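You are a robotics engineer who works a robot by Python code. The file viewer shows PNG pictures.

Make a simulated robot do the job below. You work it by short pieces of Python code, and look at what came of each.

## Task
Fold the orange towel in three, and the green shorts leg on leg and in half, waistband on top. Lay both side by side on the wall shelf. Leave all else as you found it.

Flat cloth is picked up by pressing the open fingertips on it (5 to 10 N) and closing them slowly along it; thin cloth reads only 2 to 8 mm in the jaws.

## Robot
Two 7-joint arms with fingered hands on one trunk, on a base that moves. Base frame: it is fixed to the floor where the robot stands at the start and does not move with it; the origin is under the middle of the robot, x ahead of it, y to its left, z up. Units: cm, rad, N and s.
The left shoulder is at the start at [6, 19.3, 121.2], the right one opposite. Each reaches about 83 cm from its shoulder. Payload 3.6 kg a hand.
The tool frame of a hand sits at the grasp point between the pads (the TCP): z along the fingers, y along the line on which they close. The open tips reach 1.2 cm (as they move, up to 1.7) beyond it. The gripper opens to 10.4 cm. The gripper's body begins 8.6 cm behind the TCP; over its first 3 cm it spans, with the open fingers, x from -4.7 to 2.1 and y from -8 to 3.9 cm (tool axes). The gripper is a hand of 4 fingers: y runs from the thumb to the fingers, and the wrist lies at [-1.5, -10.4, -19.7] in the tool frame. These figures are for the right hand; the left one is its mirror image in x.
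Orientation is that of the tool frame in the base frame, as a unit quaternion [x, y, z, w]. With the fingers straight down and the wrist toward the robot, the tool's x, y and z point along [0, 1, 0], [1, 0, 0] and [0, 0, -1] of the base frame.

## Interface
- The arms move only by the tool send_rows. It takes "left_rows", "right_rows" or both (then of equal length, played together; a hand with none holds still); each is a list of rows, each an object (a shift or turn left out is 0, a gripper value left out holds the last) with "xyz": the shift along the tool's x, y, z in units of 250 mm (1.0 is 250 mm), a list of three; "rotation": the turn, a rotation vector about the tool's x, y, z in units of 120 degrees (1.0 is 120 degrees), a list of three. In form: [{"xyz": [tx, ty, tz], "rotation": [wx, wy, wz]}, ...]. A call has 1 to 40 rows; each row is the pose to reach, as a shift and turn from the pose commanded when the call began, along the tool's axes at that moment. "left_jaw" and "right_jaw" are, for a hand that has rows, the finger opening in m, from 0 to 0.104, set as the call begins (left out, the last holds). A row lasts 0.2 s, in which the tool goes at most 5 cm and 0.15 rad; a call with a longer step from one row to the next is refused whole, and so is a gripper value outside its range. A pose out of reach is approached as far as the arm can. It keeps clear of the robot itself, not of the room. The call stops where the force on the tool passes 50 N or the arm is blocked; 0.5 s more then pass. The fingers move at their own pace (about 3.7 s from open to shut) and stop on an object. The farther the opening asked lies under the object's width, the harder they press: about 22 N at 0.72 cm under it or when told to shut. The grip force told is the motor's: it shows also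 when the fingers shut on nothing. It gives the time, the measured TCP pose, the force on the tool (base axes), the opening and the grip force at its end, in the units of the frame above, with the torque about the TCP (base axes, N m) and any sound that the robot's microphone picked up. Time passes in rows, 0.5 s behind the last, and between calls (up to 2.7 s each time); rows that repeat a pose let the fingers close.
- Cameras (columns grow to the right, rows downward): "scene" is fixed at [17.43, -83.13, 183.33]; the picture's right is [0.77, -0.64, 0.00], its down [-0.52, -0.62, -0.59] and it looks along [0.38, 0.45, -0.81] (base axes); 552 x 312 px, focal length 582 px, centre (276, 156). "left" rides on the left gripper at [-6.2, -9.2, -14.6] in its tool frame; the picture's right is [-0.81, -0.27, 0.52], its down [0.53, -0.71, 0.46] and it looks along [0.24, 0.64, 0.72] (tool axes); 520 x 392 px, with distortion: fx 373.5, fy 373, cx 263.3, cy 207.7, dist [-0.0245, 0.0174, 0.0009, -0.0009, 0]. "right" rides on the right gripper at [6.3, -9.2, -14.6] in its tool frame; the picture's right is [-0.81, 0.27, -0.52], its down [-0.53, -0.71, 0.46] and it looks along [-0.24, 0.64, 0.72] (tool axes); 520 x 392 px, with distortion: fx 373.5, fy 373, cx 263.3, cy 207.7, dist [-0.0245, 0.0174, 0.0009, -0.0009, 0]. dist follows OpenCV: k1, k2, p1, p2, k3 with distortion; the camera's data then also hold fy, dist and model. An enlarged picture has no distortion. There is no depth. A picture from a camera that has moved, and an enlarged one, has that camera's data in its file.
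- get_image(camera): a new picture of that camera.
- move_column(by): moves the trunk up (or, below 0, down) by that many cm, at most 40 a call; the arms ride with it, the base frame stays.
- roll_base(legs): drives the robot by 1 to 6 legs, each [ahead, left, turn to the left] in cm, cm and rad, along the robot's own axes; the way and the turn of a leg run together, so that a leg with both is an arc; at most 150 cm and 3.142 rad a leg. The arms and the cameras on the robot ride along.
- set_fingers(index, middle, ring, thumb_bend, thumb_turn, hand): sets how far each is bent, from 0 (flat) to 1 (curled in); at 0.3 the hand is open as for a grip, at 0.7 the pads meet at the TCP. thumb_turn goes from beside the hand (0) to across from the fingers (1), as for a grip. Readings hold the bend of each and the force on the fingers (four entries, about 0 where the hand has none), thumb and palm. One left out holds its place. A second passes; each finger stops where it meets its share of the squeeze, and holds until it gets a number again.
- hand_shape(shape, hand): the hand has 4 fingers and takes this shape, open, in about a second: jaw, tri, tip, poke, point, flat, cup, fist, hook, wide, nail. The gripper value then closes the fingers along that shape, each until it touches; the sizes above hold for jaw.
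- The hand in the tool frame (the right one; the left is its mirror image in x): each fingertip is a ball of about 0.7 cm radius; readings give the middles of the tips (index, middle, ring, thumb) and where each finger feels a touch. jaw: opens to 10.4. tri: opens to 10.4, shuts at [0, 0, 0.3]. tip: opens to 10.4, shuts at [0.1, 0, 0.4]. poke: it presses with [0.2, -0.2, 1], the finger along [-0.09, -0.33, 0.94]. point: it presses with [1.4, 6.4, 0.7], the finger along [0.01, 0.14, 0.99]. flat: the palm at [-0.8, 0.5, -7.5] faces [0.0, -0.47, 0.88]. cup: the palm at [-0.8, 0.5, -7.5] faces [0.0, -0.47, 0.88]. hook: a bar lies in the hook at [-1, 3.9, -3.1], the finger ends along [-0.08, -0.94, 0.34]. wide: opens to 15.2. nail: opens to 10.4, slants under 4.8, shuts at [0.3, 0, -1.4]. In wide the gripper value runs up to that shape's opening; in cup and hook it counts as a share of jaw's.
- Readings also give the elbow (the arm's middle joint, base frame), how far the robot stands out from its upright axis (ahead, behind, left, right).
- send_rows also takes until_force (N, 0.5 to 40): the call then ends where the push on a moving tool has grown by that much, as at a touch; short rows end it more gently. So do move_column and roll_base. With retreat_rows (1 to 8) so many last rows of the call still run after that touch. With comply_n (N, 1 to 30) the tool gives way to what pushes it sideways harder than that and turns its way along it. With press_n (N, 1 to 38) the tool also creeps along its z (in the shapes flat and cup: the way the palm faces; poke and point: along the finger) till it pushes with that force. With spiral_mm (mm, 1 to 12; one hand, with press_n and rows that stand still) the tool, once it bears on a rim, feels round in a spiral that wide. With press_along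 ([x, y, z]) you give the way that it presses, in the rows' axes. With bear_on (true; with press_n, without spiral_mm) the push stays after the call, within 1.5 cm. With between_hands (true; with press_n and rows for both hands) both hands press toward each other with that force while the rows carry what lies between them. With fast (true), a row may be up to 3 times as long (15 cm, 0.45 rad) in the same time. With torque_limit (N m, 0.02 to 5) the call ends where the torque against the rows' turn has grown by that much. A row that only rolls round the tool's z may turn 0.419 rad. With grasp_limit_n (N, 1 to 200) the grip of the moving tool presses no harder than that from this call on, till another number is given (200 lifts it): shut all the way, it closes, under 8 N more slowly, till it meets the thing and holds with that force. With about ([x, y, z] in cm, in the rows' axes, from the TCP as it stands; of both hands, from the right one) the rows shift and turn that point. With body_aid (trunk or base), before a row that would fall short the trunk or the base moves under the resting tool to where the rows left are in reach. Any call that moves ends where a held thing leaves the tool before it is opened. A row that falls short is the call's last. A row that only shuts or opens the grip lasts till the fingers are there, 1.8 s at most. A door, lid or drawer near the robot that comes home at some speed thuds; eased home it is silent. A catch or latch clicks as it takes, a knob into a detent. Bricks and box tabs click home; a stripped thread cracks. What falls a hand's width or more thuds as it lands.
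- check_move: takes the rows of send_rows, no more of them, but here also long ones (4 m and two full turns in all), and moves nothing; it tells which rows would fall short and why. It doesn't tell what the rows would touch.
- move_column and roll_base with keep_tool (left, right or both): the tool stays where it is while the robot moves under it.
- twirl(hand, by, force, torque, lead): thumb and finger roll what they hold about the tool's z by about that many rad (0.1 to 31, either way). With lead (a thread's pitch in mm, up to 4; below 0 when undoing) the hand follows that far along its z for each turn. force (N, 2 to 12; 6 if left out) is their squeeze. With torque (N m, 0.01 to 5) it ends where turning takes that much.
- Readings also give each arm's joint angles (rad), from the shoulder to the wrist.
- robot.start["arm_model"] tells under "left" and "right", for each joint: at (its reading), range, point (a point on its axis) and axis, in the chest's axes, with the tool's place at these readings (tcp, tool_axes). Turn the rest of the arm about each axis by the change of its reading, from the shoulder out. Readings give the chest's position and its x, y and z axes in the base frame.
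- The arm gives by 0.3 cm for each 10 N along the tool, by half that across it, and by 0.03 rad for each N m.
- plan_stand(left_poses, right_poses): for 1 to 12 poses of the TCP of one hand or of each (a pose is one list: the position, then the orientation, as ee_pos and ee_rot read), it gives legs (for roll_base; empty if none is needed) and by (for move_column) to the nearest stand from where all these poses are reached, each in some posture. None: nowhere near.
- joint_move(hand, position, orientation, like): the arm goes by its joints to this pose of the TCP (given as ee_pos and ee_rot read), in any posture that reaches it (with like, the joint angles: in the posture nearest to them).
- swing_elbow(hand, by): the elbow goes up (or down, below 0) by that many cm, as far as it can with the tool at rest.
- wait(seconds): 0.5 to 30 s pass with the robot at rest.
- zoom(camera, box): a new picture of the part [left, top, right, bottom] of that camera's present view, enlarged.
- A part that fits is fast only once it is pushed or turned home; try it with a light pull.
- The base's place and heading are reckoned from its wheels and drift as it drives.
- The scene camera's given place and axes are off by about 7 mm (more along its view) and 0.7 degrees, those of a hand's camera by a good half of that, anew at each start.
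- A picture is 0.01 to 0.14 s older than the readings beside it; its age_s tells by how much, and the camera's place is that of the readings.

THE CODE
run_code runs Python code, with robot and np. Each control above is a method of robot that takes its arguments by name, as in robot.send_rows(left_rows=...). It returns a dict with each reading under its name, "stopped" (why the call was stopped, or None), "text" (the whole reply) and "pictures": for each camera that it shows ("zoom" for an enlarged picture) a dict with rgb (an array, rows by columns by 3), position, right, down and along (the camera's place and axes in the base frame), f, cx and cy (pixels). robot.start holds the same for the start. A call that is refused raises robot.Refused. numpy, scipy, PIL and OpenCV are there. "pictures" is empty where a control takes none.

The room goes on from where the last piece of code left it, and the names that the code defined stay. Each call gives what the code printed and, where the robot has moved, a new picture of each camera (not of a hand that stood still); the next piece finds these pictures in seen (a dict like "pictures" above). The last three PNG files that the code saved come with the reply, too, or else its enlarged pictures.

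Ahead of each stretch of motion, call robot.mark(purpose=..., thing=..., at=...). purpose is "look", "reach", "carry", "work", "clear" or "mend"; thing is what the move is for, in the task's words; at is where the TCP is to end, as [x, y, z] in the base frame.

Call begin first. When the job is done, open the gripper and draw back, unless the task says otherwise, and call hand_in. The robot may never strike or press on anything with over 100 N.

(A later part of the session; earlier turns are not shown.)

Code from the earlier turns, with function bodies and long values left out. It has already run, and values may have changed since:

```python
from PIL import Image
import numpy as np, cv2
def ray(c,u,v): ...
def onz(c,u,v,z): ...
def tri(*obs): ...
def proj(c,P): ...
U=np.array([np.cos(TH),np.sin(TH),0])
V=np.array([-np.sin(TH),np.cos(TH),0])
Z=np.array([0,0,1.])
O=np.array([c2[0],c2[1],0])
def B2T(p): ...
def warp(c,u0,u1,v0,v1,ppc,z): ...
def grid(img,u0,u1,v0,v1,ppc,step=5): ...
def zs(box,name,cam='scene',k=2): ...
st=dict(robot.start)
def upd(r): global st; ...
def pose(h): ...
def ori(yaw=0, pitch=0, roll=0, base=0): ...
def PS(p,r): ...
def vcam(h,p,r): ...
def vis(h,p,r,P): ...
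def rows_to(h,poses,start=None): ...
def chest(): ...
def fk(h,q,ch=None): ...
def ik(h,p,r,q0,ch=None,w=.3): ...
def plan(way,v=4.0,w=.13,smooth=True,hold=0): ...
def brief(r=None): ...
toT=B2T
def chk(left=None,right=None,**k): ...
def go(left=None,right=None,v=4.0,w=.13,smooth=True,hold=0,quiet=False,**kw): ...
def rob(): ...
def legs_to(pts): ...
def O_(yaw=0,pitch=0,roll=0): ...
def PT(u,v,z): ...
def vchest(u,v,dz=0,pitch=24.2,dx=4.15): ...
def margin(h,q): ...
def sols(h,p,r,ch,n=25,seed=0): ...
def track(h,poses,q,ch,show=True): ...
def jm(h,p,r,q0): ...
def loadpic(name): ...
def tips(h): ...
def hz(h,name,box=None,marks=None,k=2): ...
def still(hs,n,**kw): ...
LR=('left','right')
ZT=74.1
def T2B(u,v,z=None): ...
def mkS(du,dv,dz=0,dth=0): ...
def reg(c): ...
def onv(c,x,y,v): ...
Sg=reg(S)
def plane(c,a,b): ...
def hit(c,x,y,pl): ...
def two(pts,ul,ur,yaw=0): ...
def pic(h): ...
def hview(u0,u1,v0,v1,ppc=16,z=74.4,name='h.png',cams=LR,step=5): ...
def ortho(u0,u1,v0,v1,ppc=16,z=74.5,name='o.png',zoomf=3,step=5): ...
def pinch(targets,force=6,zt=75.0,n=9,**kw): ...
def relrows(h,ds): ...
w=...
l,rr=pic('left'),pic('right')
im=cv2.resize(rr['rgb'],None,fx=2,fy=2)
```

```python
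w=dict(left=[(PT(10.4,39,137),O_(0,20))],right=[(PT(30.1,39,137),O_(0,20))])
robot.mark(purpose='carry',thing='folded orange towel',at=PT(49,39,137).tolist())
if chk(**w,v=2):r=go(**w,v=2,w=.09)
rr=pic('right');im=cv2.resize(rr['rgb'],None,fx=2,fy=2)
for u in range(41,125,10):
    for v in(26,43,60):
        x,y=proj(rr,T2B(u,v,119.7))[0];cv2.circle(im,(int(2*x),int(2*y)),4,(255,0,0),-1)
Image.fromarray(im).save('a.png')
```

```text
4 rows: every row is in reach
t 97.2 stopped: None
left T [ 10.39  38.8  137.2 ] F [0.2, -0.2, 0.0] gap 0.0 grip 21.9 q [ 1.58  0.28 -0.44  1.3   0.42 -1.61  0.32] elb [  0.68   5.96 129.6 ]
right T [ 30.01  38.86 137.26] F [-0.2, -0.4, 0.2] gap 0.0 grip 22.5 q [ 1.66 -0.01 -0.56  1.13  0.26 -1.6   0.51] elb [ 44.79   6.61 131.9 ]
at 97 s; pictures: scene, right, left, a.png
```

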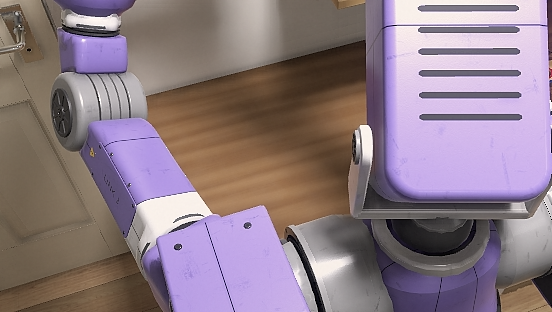

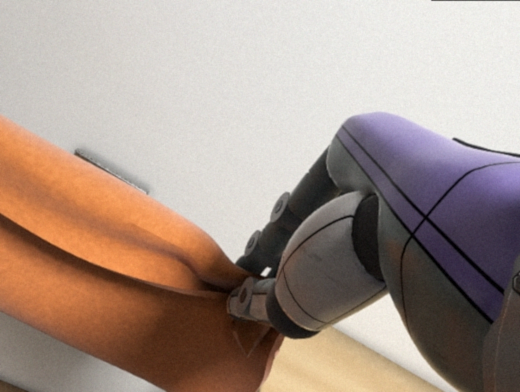

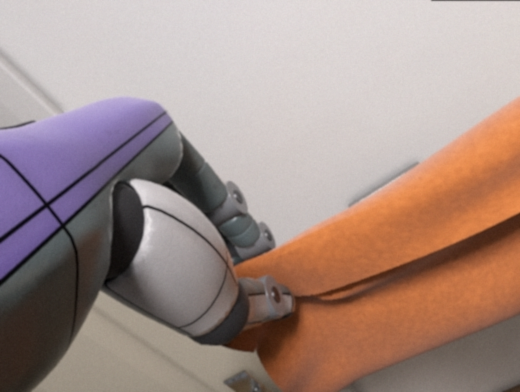

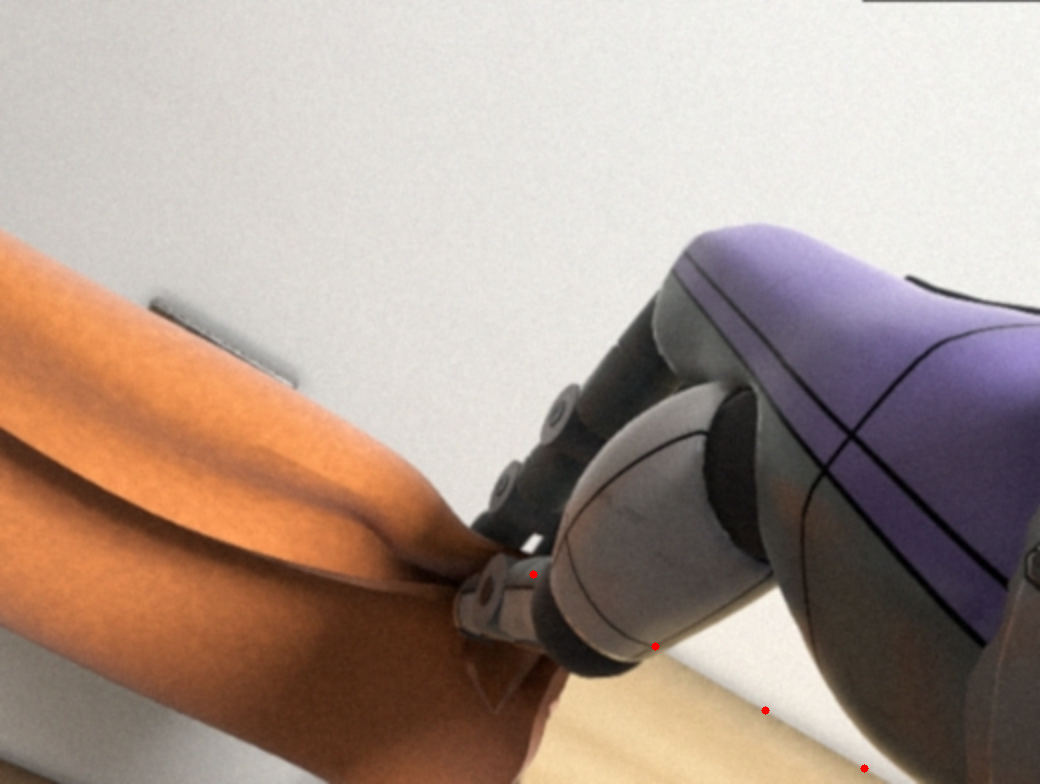

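```python
print('leg foot',toT(onz(Sg,474,306,0)),toT(onz(Sg,483,306,0)))
robot.mark(purpose='carry',thing='folded orange towel',at=PT(46.4,39,137).tolist())
r=upd(robot.roll_base(legs=legs_to([(63.5,-25.5,90)])));brief(r);print(rob())
```

```text
leg foot [90.6   2.49  0.  ] [93.39  1.5   0.  ]
t 101.7 stopped: None
left T [ 46.48  38.71 137.26] F [0.5, -0.1, -0.4] gap 0.0 grip 21.9 q [ 1.58  0.28 -0.44  1.31  0.42 -1.61  0.33] elb [ 36.75   5.87 129.6 ]
right T [ 66.17  38.74 137.29] F [-0.3, -0.1, 0.2] gap 0.0 grip 22.1 q [ 1.66 -0.01 -0.56  1.14  0.26 -1.6   0.51] elb [ 80.96   6.55 131.8 ]
(np.float64(63.61), np.float64(-25.28), np.float64(1.567301838154849))
at 102 s; pictures: scene, right, left
```

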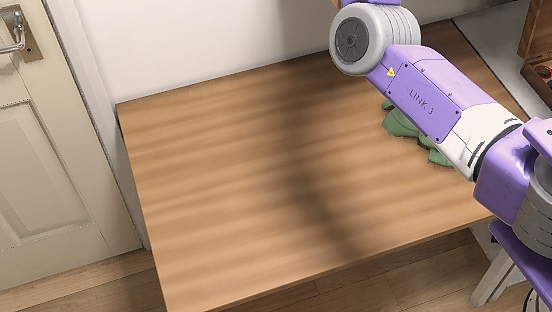

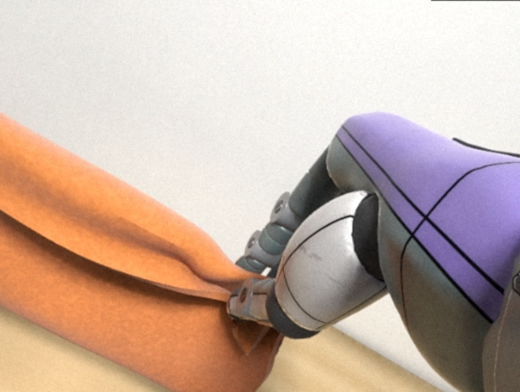

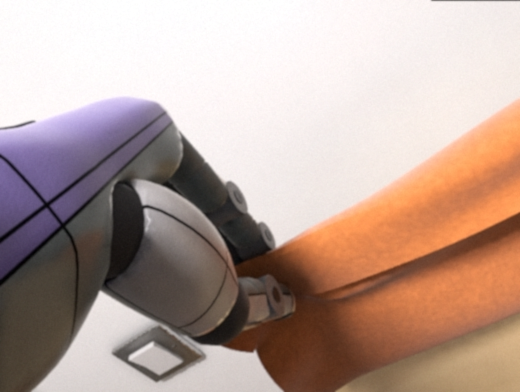

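```python
ZS=119.75
w=two([(44,132,24),(41.5,128.5,21),(38,124.8,16),(36.8,122.6,12)],49.6,69.3)
robot.mark(purpose='carry',thing='folded orange towel',at=w['left'][-1][0].tolist())
if chk(**w,v=1.3):r=go(**w,v=1.3,hold=1,until_force=6)
hview(40,80,24,60,14,z=121,name='a.png')
```

```text
16 rows: every row is in reach
t 110.8 stopped: None
left T [ 49.59  36.74 122.76] F [1.6, -0.7, 3.6] gap 0.0 grip 22.1 q [ 1.27  0.28 -0.48  1.5   0.37 -1.62  0.44] elb [ 36.91   4.01 120.5 ]
right T [ 69.27  36.82 122.74] F [-1.1, 1.5, 4.0] gap 0.0 grip 22.4 q [ 1.38  0.19 -0.7   1.41  0.38 -1.59  0.63] elb [ 86.89   5.23 122.9 ]
at 111 s; pictures: scene, right, left, a.png
```

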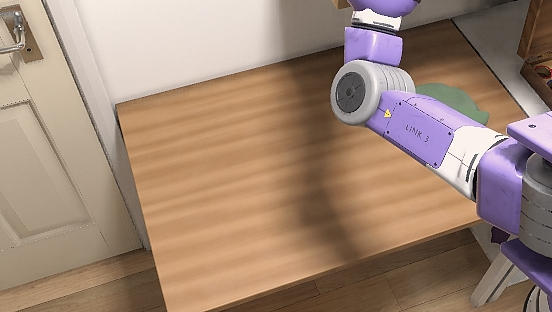

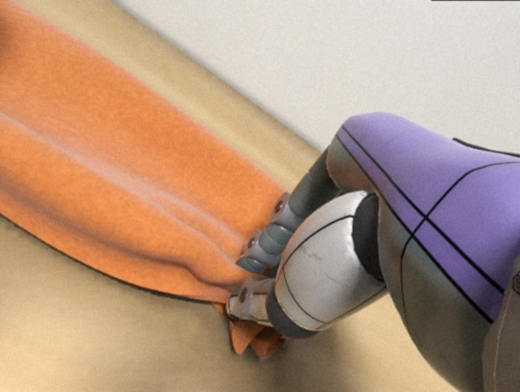

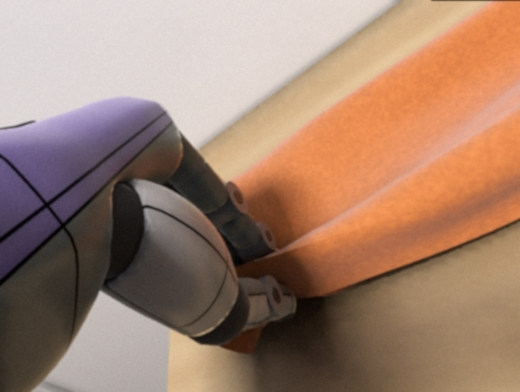

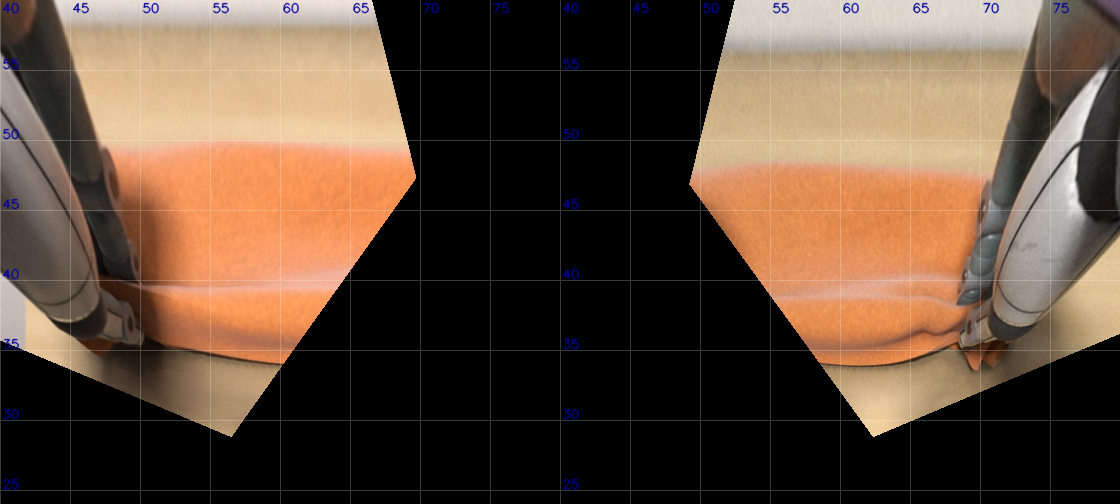

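```python
robot.mark(purpose='clear',thing='folded orange towel',at=PT(49.6,33,131).tolist())
ds=[(0,-min(i,8)/8*1.0,0.1) for i in range(1,10)]
r=upd(robot.send_rows(left_rows=relrows('left',ds),right_rows=relrows('right',ds),left_jaw=.05,right_jaw=.05));brief(r)
w=two([(35.3,126,11),(32,131,5)],49.6,69.3)
if chk(**w,v=1.5):r=go(**w,v=1.5,hold=1)
hview(40,80,24,60,14,z=120.8,name='a.png')
```

```text
t 112.8 stopped: None
left T [ 49.52  35.81 122.71] F [-0.1, -0.2, 0.1] gap 5.04 grip 0.0 q [ 1.26  0.29 -0.47  1.55  0.37 -1.66  0.45] elb [ 36.53   3.87 120.  ]
right T [ 69.22  35.79 122.76] F [0.1, 0.1, 0.5] gap 5.04 grip 0.1 q [ 1.39  0.22 -0.74  1.47  0.42 -1.61  0.68] elb [ 87.87   5.16 123.1 ]
7 rows: every row is in reach
t 115.0 stopped: None
left T [ 49.65  32.04 131.03] F [-0.1, 0.0, 0.0] gap 5.04 grip 0.0 q [ 1.49  0.25 -0.44  1.47  0.47 -1.94  0.42] elb [ 37.92   5.88 126.7 ]
right T [ 69.3   32.04 130.96] F [0.0, 0.0, 0.4] gap 5.04 grip 0.1 q [ 1.65  0.23 -0.79  1.38  0.69 -1.82  0.71] elb [ 88.03   6.18 131.1 ]
at 115 s; pictures: scene, right, left, a.png
```

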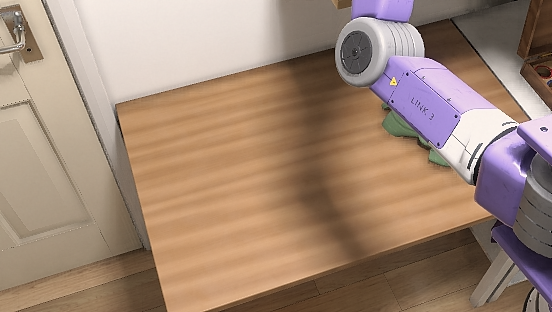

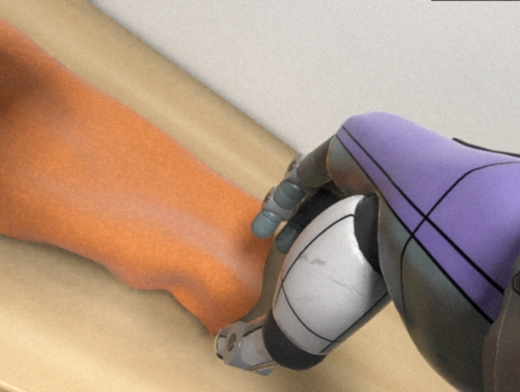

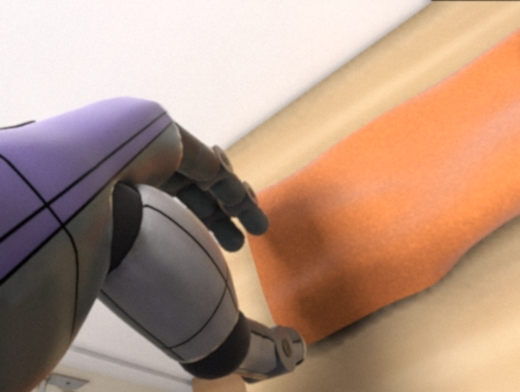

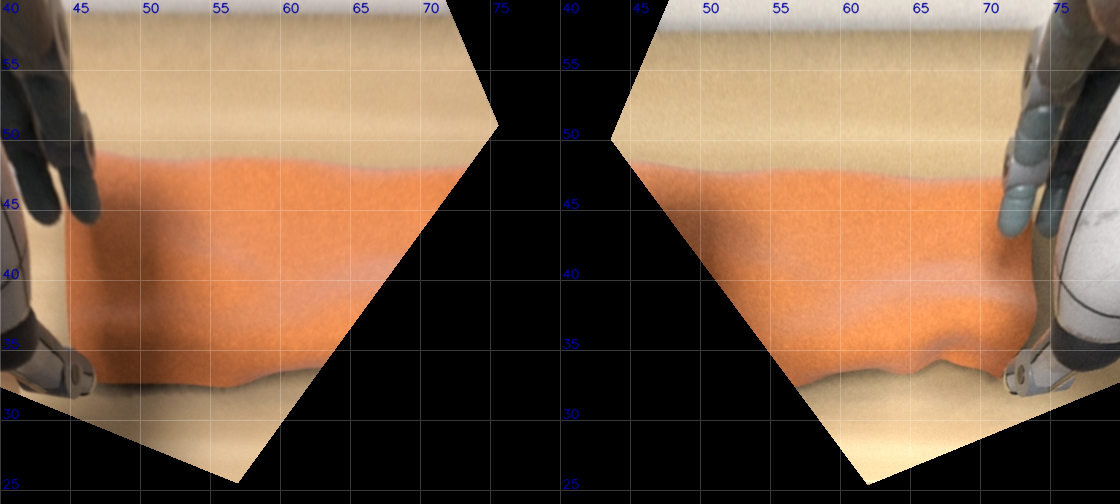

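```python
ca=zs([40,160,320,370],'a.png','right');cb=zs([240,100,520,370],'b.png','left');
tw1={'left':pic('left'),'right':pic('right')}
```

```text
at 115 s; pictures: a.png, b.png
```

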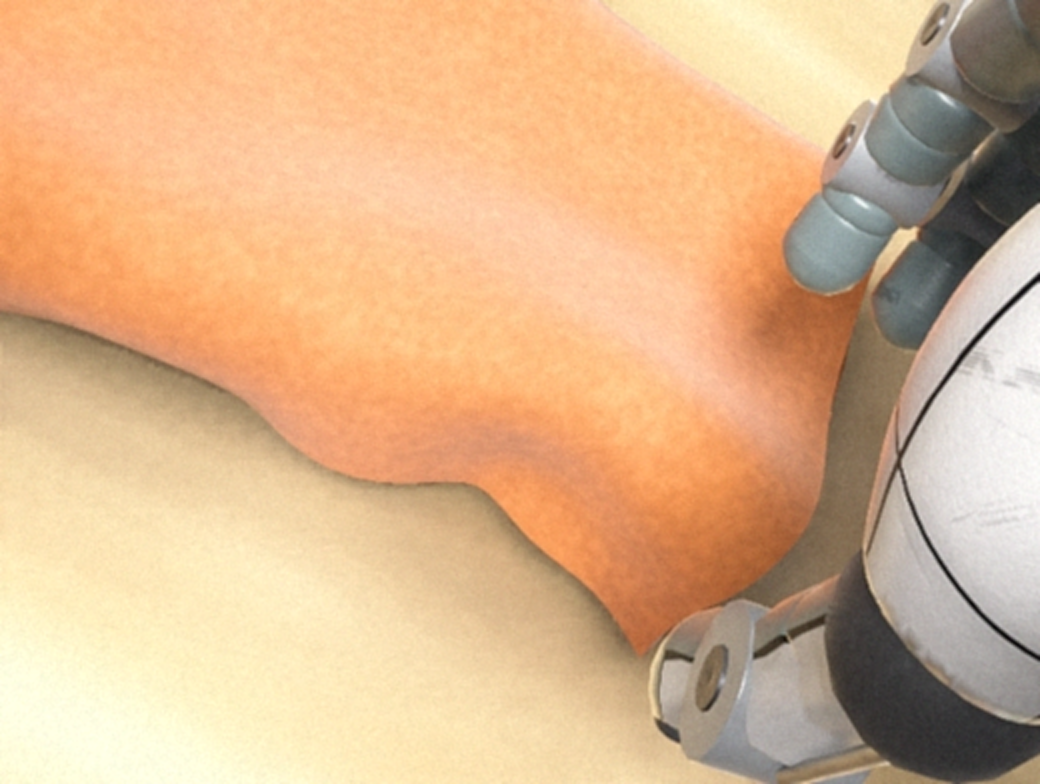

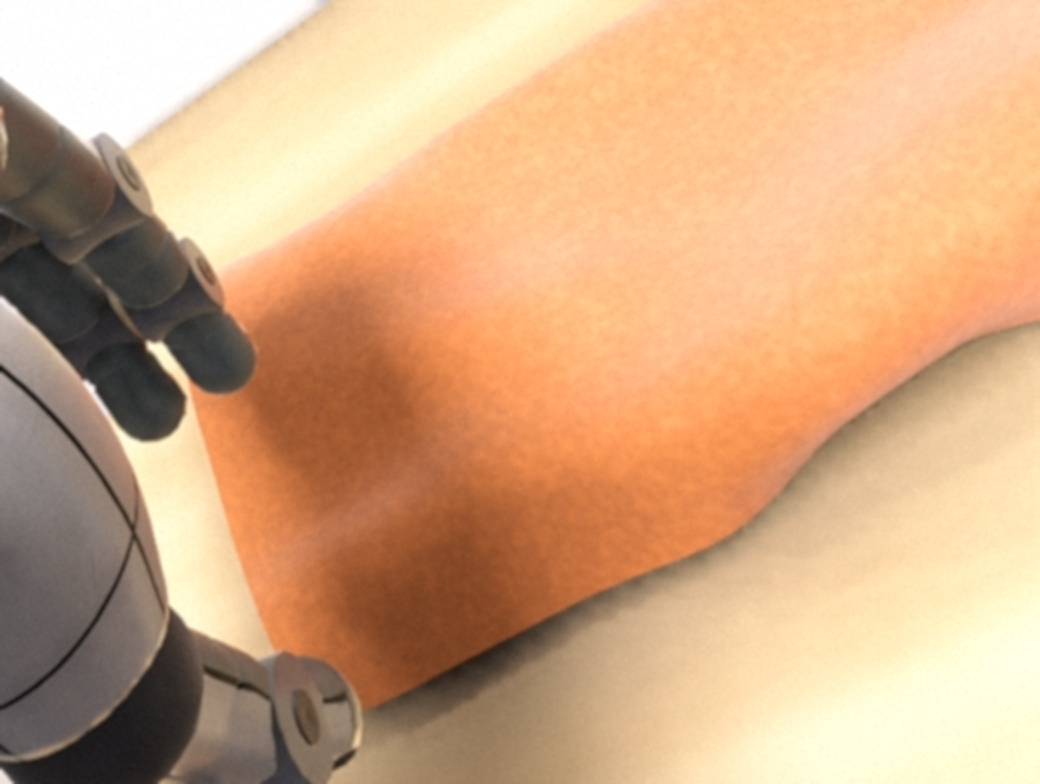

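```python
w=dict(left=[(PT(33,33,128),O_(-25,28))],right=[(PT(86,33,128),O_(25,28))])
for h,u in(('left',45.3),('right',73)):
    c=vcam(h,*w[h][0]);print(toT(c['position']),proj(c,[T2B(u,v,121) for v in(32,40,48)]).round())
robot.mark(purpose='look',thing='layers of the folded towel',at=w['right'][0][0].tolist())
if chk(**w,v=3):r=go(**w,v=3,hold=1,left_jaw=.07,right_jaw=.07)
```

```text
[ 32.29  16.81 136.57] [[501. 221.]
 [405. 202.]
 [348. 191.]]
[ 86.62  16.76 136.57] [[ 19. 214.]
 [117. 197.]
 [174. 187.]]
6 rows: every row is in reach
t 116.9 stopped: None
left T [ 32.95  33.01 127.99] F [0.0, 0.5, 0.5] gap 7.0 grip 0.1 q [ 1.1   0.61  0.02  1.54  1.01 -1.44 -0.28] elb [ 26.31  -1.93 118.6 ]
right T [ 86.06  32.97 128.06] F [-0.4, 0.2, 0.8] gap 6.96 grip 0.0 q [ 1.18  0.77 -0.41  1.68  1.09 -1.19  0.06] elb [103.66  -3.5  121.6 ]
at 117 s; pictures: scene, right, left
```

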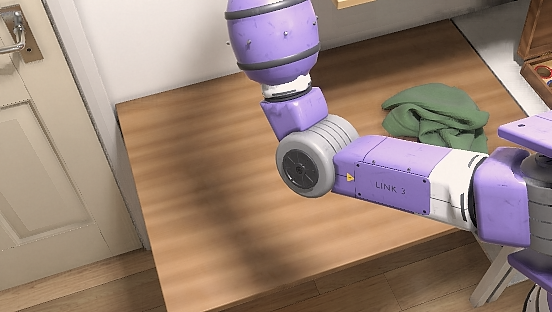

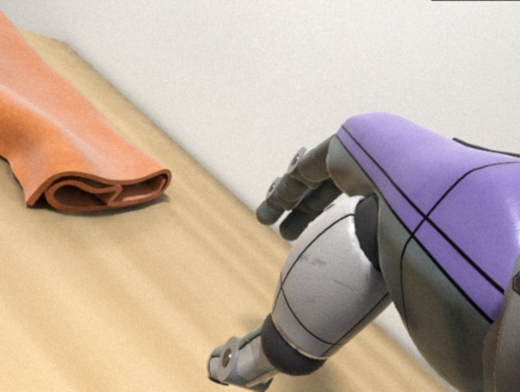

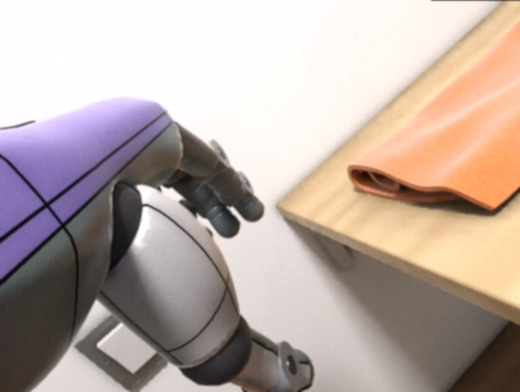

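```python
ca=zs([10,130,190,240],'a.png','right');cb=zs([335,125,515,240],'b.png','left');
def side(c,u,name,v0=28,v1=52,z0=118,z1=126,ppc=45):
    vs=np.arange(v0,v1,1/ppc);zs_=np.arange(z1,z0,-1/ppc);vv,zz=np.meshgrid(vs,zs_)
    P=O+u*U+vv[...,None]*V+zz[...,None]*Z
    px=proj(c,P.reshape(-1,3)).reshape(vv.shape+(2,)).astype(np.float32)
    return grid(cv2.remap(c['rgb'],px[...,0],px[...,1],cv2.INTER_CUBIC),v0,v1,z0,z1,ppc,2)
Image.fromarray(np.vstack([side(ca,73,''),side(cb,45.3,'')])).save('c.png')
```

```text
at 117 s; pictures: a.png, b.png, c.png
```

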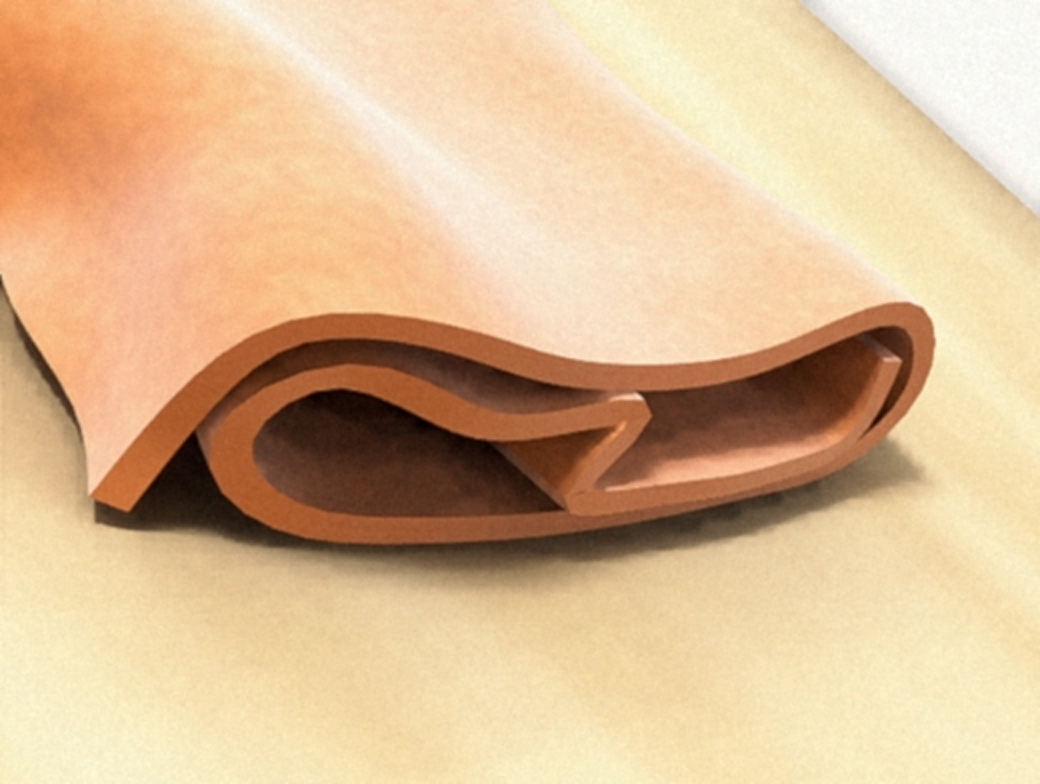

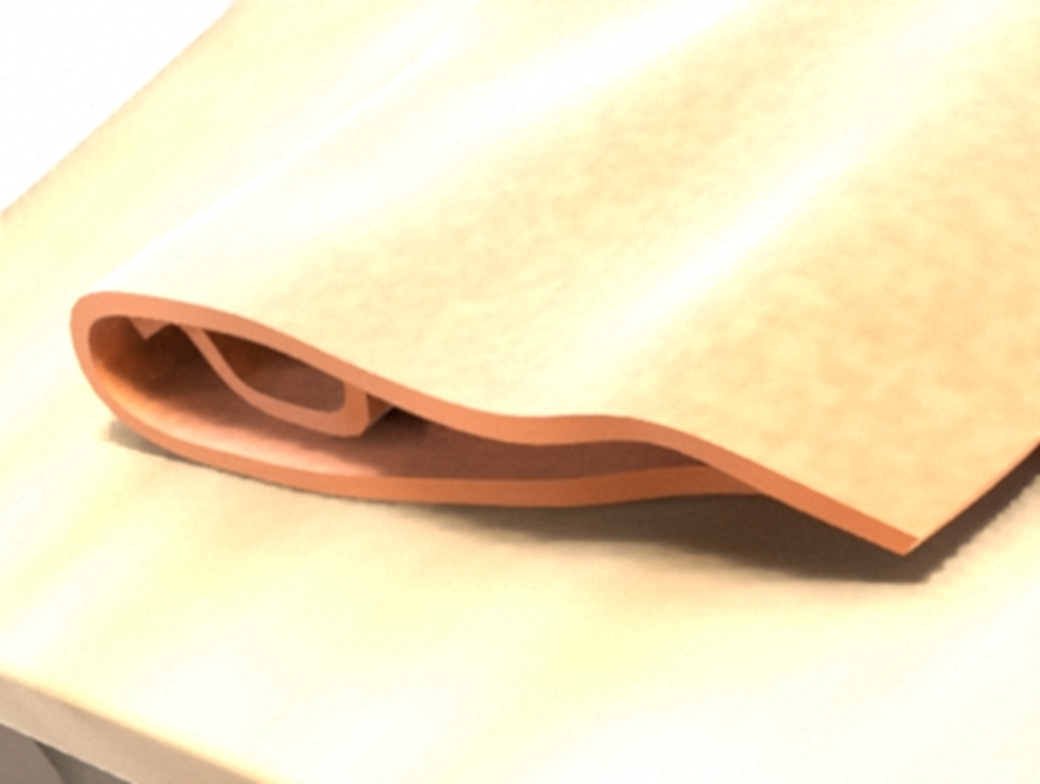

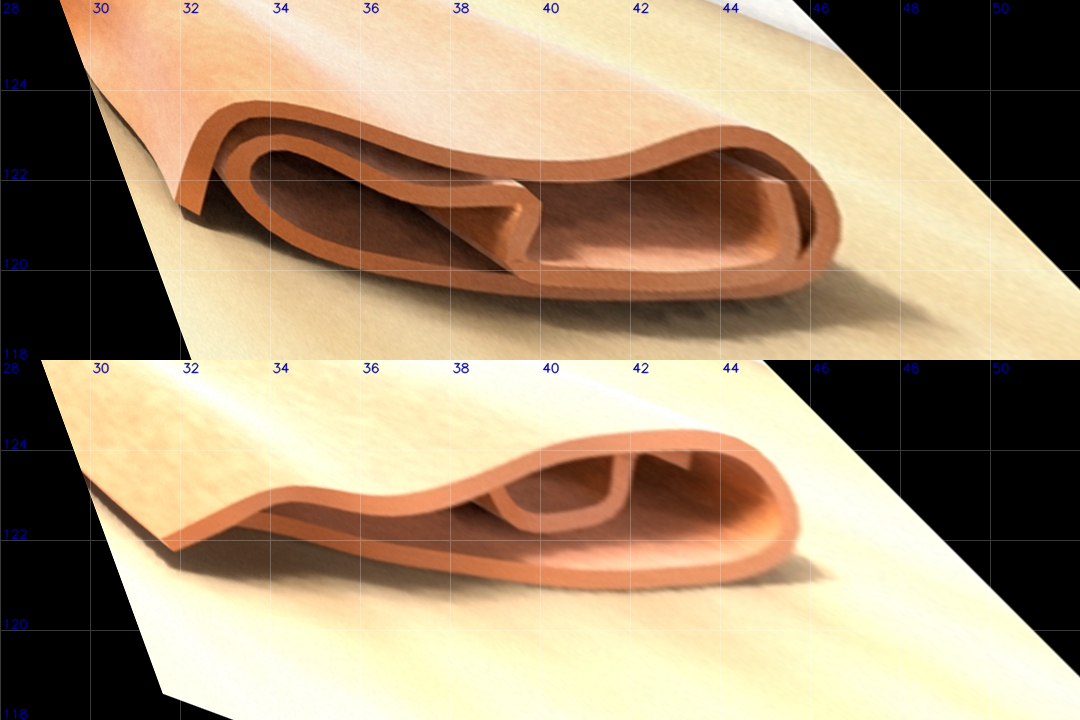

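```python
w=dict(left=[(PT(32,27,124),O_(-25,25)),(PT(34,20,112),O_(-25,15)),(PT(47,18,101),O_(-25,0))],
       right=[(PT(90,17,127),O_(35,20)),(PT(90,14,113),O_(30,10)),(PT(84,13,101),O_(20,0))])
ok=chk(**w,v=3.5)
for h in LR:
    pl=plan(w,3.5)[h];q=np.array(st[h+'_joint angles']);track(h,pl[::2],q,chest())
```

```text
14 rows: every row is in reach
   [ 32.45  31.92 127.76] e0.0 [ 1.07  0.63  0.04  1.58  1.02 -1.46 -0.27] m0.55 elb [ 26.  -3. 118.]
   [ 31.88  29.43 126.19] e0.0 [ 0.98  0.66  0.09  1.67  1.05 -1.49 -0.24] m0.51 elb [ 25.  -4. 117.]
   [ 32.05  26.74 123.73] e0.0 [ 0.85  0.68  0.15  1.79  1.07 -1.51 -0.21] m0.49 elb [ 24.  -7. 115.]
   [ 32.92  23.34 118.3 ] e0.0 [ 0.66  0.67  0.21  1.93  1.05 -1.53 -0.19] m0.47 elb [ 24. -10. 111.]
   [ 34.    19.99 111.98] e0.0 [ 0.46  0.64  0.24  2.05  1.   -1.52 -0.19] m0.47 elb [ 25. -14. 108.]
   [ 37.15  18.15 107.2 ] e0.0 [ 0.38  0.6   0.15  2.11  0.89 -1.53 -0.13] m0.40 elb [ 26. -16. 107.]
   [ 43.33  17.8  102.91] e0.0 [ 0.41  0.5  -0.07  2.12  0.69 -1.57 -0.02] m0.39 elb [ 29. -14. 105.]
   [ 87.27  28.42 128.01] e0.0 [ 1.11  0.88 -0.34  1.82  1.19 -1.24  0.08] m0.69 elb [106.  -6. 121.]
   [ 89.21  20.89 127.64] e0.0 [ 0.93  1.06 -0.17  2.    1.4  -1.29  0.07] m0.51 elb [110. -12. 122.]
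   [ 90.02  16.79 126.87] e0.0 [ 0.81  1.14 -0.04  2.07  1.53 -1.33  0.03] m0.45 elb [111. -15. 122.]
   [ 90.26  14.9  120.84] e0.0 [ 0.53  1.14  0.1   2.17  1.44 -1.31  0.06] m0.34 elb [111. -17. 120.]
   [ 90.    14.   112.98] e0.0 [ 0.3   1.09  0.1   2.23  1.27 -1.25  0.08] m0.28 elb [110. -20. 117.]
   [ 88.49  13.52 107.64] e0.0 [ 0.27  1.02 -0.02  2.26  1.07 -1.26  0.19] m0.25 elb [109. -20. 115.]
   [ 85.74  13.05 103.  ] e0.0 [ 0.31  0.9  -0.19  2.27  0.85 -1.34  0.3 ] m0.24 elb [107. -19. 112.]
at 117 s; pictures: scene
```

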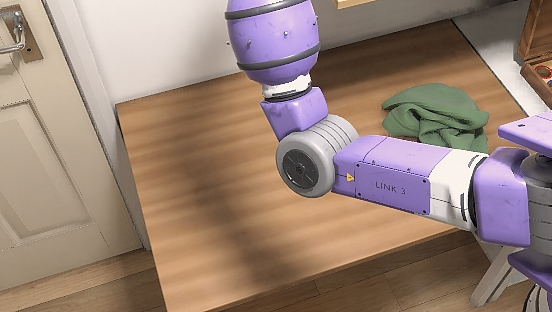

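```python
robot.mark(purpose='reach',thing='green shorts',at=PT(47,18,92).tolist())
r=go(**w,v=3.5)
if not r['stopped']:
    r=upd(robot.move_column(by=-9));brief(r);print(st['chest position'],st['trunk travel left (down, up)'])
```

```text
t 120.1 stopped: None
left T [ 47.01  17.85 101.04] F [-0.3, 0.0, -0.1] gap 7.0 grip 0.0 q [ 0.46  0.46 -0.21  2.09  0.6  -1.59  0.06] elb [ 31.   -12.89 105.  ]
right T [ 83.97  12.95 101.03] F [-0.3, -0.3, 0.2] gap 6.96 grip 0.0 q [ 0.4   0.93 -0.38  2.26  0.76 -1.33  0.44] elb [107.05 -17.28 112.7 ]
t 121.7 stopped: None
left T [46.98 17.86 92.12] F [-0.1, 0.5, -0.1] gap 7.0 grip 0.0 q [ 0.65  0.64 -0.26  2.29  0.69 -1.56  0.24] elb [ 26.12 -10.64  97.  ]
right T [84.01 12.97 92.16] F [0.4, -0.2, 0.2] gap 6.96 grip 0.1 q [ 0.48  1.03 -0.26  2.46  0.75 -1.31  0.54] elb [109.09 -15.88 104.6 ]
[79.22, -79.54, 121.98] [-44.2, 9.5]
at 122 s; pictures: scene, right, left
```

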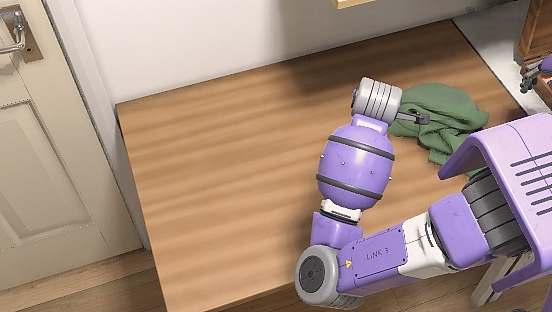

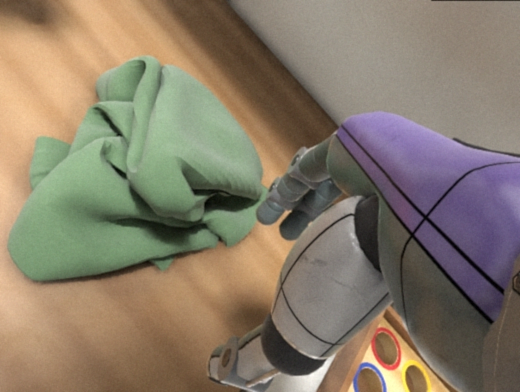

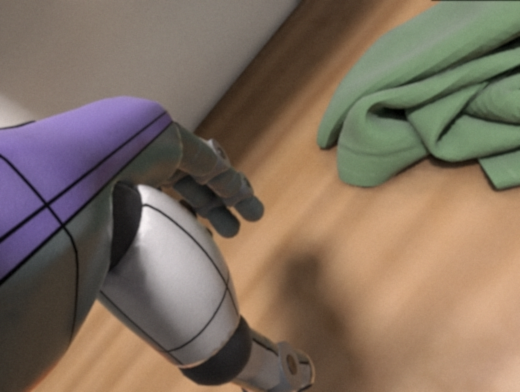

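```python
sa=zs([300,30,520,210],'a.png','left');sb=zs([0,40,290,300],'b.png','right');sc=zs([0,50,170,200],'c.png','right');
```

```text
at 122 s; pictures: a.png, b.png, c.png
```

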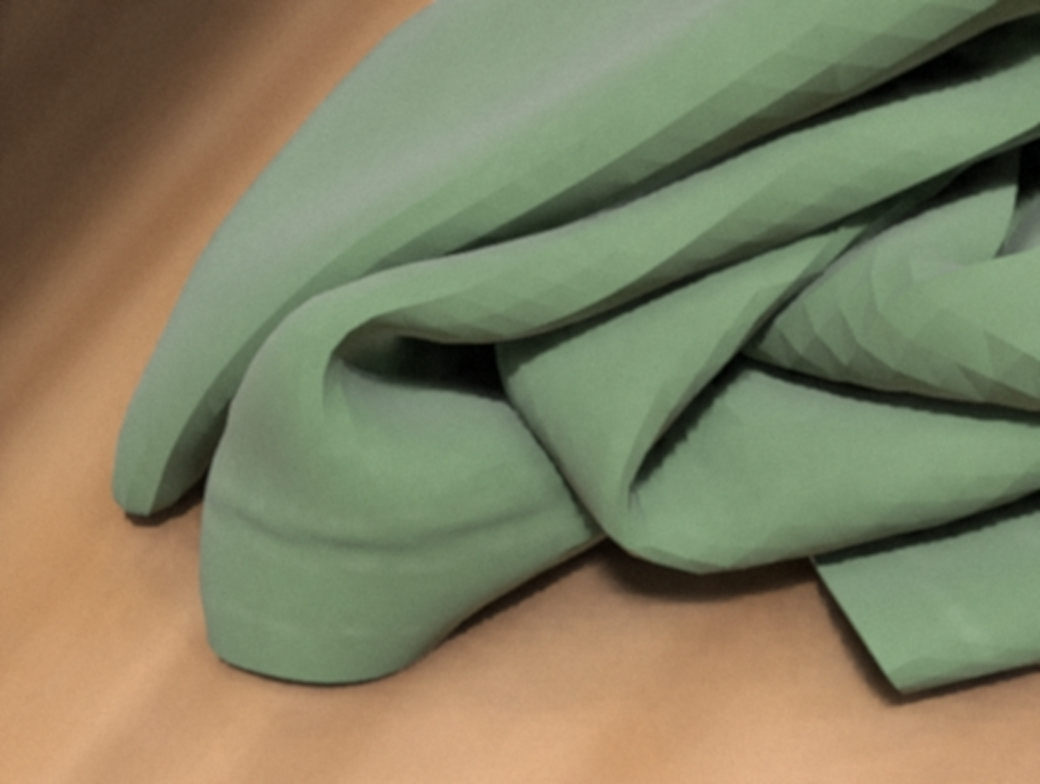

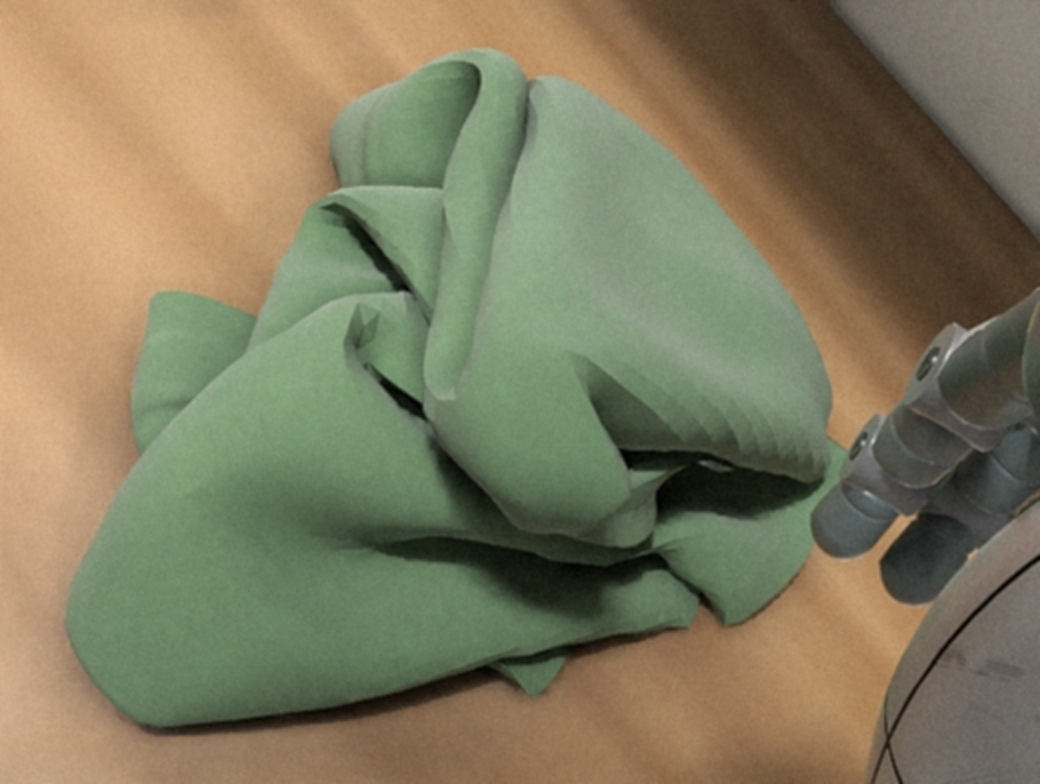

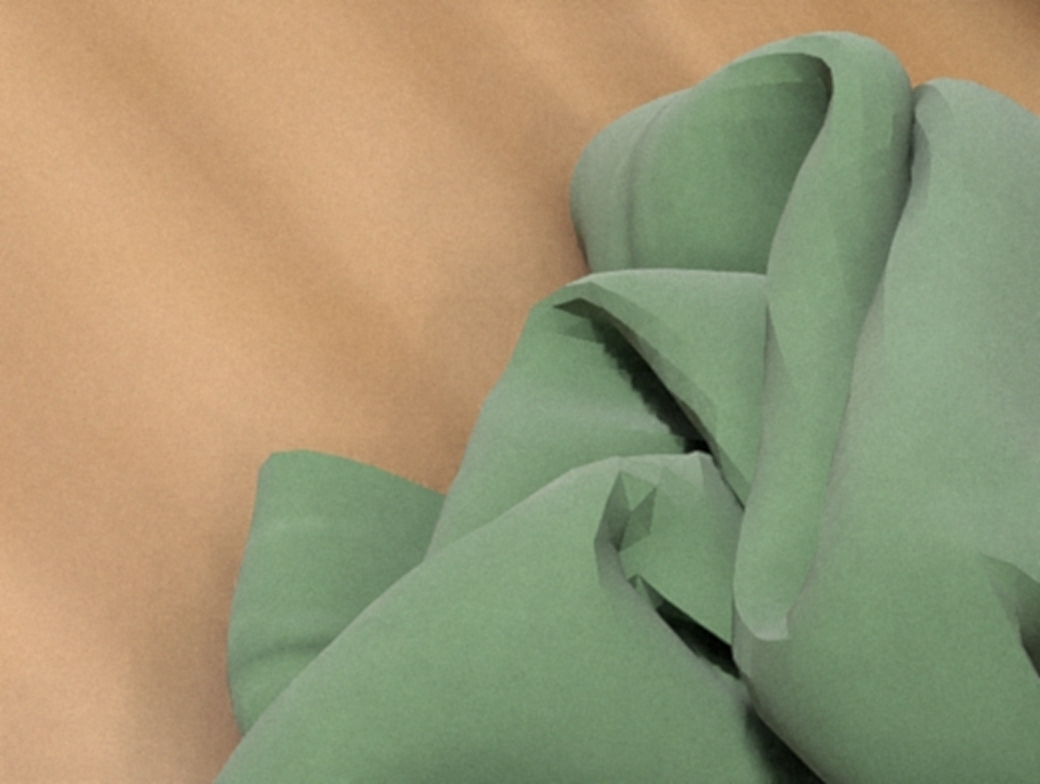

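```python
S0a=loadpic('020_zoom');S0b=loadpic('021_zoom')
print(S0a['rgb'].shape,S0a['f'],S0a['cx'],S0b['cx'])
X,e=tri((sa,900/2,690/2),(sc,266/2,455/2));print('W2 corner',toT(X),e)
X,e=tri((sa,630/2,490/2),(sc,556/2,305/2));print('crease',toT(X),e)
l,rr=pic('left'),pic('right')
print('back edge',toT(onz(l,195,130,ZT)),toT(onz(l,302,2,ZT)),toT(onz(rr,230,2,ZT)),toT(onz(rr,335,120,ZT)))
print('W1',[toT(onz(sa,x/2,y/2,74.6)) for x,y in[(215,657),(320,683),(400,670),(450,632),(600,540)]])
print('W2',[toT(onz(sa,x/2,y/2,74.9)) for x,y in[(900,692),(815,560),(1035,665)]],[toT(onz(sc,x/2,y/2,74.9)) for x,y in[(266,455),(440,492),(230,640)]])
print('scene W1',[toT(onz(reg(S0a),x/2,y/2,74.6)) for x,y in[(36,455),(100,540),(175,572),(390,575)]])
print('scene W2',[toT(onz(reg(S0b),x/2,y/2,74.9)) for x,y in[(377,437),(393,322),(560,495)]])
hview(50,95,0,45,13,z=75,name='a.png')
```

```text
(312, 552, 3) 2819.1 -493.9 -552.0
W2 corner [63.7  16.91 75.4 ] [0.14, 0.14]
crease [64.32 22.15 77.9 ] [0.3, 0.3]
back edge [55.13 60.07 74.1 ] [83.05 59.6  74.1 ] [52.27 59.49 74.1 ] [79.06 59.32 74.1 ]
W1 [array([58.38, 30.53, 74.6 ]), array([58.98, 27.63, 74.6 ]), array([60.11, 26.13, 74.6 ]), array([61.44, 25.69, 74.6 ]), array([64.85, 24.09, 74.6 ])]
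W2 [array([63.84, 16.93, 74.9 ]), array([65.9, 19.8, 74.9]), array([65.3, 15.3, 74.9])] [array([63.43, 17.32, 74.9 ]), array([65.26, 19.3 , 74.9 ]), array([66.23, 14.72, 74.9 ])]
scene W1 [array([58.61, 30.55, 74.6 ]), array([58.92, 27.58, 74.6 ]), array([60.21, 26.06, 74.6 ]), array([65.13, 24.21, 74.6 ])]
scene W2 [array([64.01, 17.01, 74.9 ]), array([66.01, 19.92, 74.9 ]), array([67.25, 14.08, 74.9 ])]
at 122 s; pictures: a.png
```

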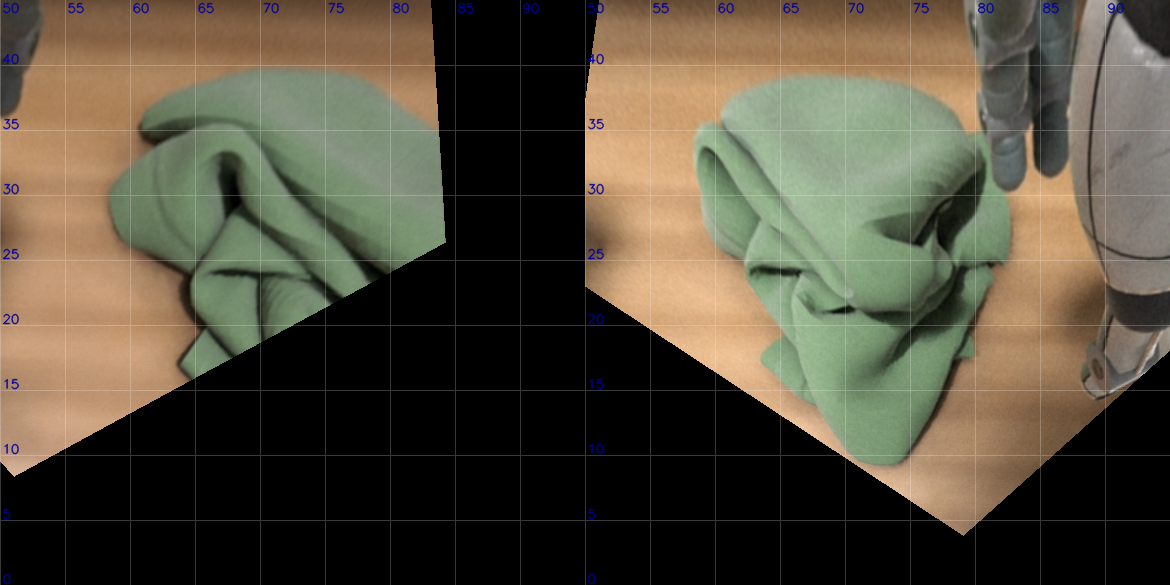

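```python
w=dict(left=[(PT(55,26,87),O_(-55,4)),(PT(59.7,29.3,80.5),O_(-72,6))],right=[(PT(72,14.5,88),O_(55,-3)),(PT(65.4,16.65,80.5),O_(72,-6))])
robot.mark(purpose='reach',thing='green shorts, waistband corners',at=w['left'][-1][0].tolist())
if chk(**w,v=2.5,w=.12):r=go(**w,v=2.5,w=.12,left_jaw=.04,right_jaw=.036,hold=1)
for h,n in(('left','a.png'),('right','b.png')):
    t=tips(h);print(t);t2=t.copy();t2[:,2]=74.8;hz(h,n,box=[150,150,450,392] if h=='left' else [70,150,370,392],marks=list(t2))
```

```text
10 rows: every row is in reach
t 124.3 stopped: None
left T [59.77 29.27 80.42] F [-0.3, 0.0, 0.4] gap 4.04 grip 0.0 q [ 1.03  0.31 -0.59  1.3   1.12 -1.18 -0.88] elb [36.21  0.13 97.9 ]
right T [65.29 16.49 80.37] F [0.0, -0.2, 0.4] gap 3.6 grip 0.1 q [ 0.96  0.48 -0.89  1.82  0.91 -1.26 -0.35] elb [95.3  -3.39 97.4 ]
[[62.55 29.58 80.35]
 [62.04 31.18 80.28]
 [61.53 32.73 80.7 ]
 [57.12 28.44 79.81]]
[[62.78 16.67 79.75]
 [63.26 18.31 79.69]
 [63.64 19.84 79.96]
 [67.76 15.7  80.36]]
at 124 s; pictures: scene, right, left, a.png, b.png
```

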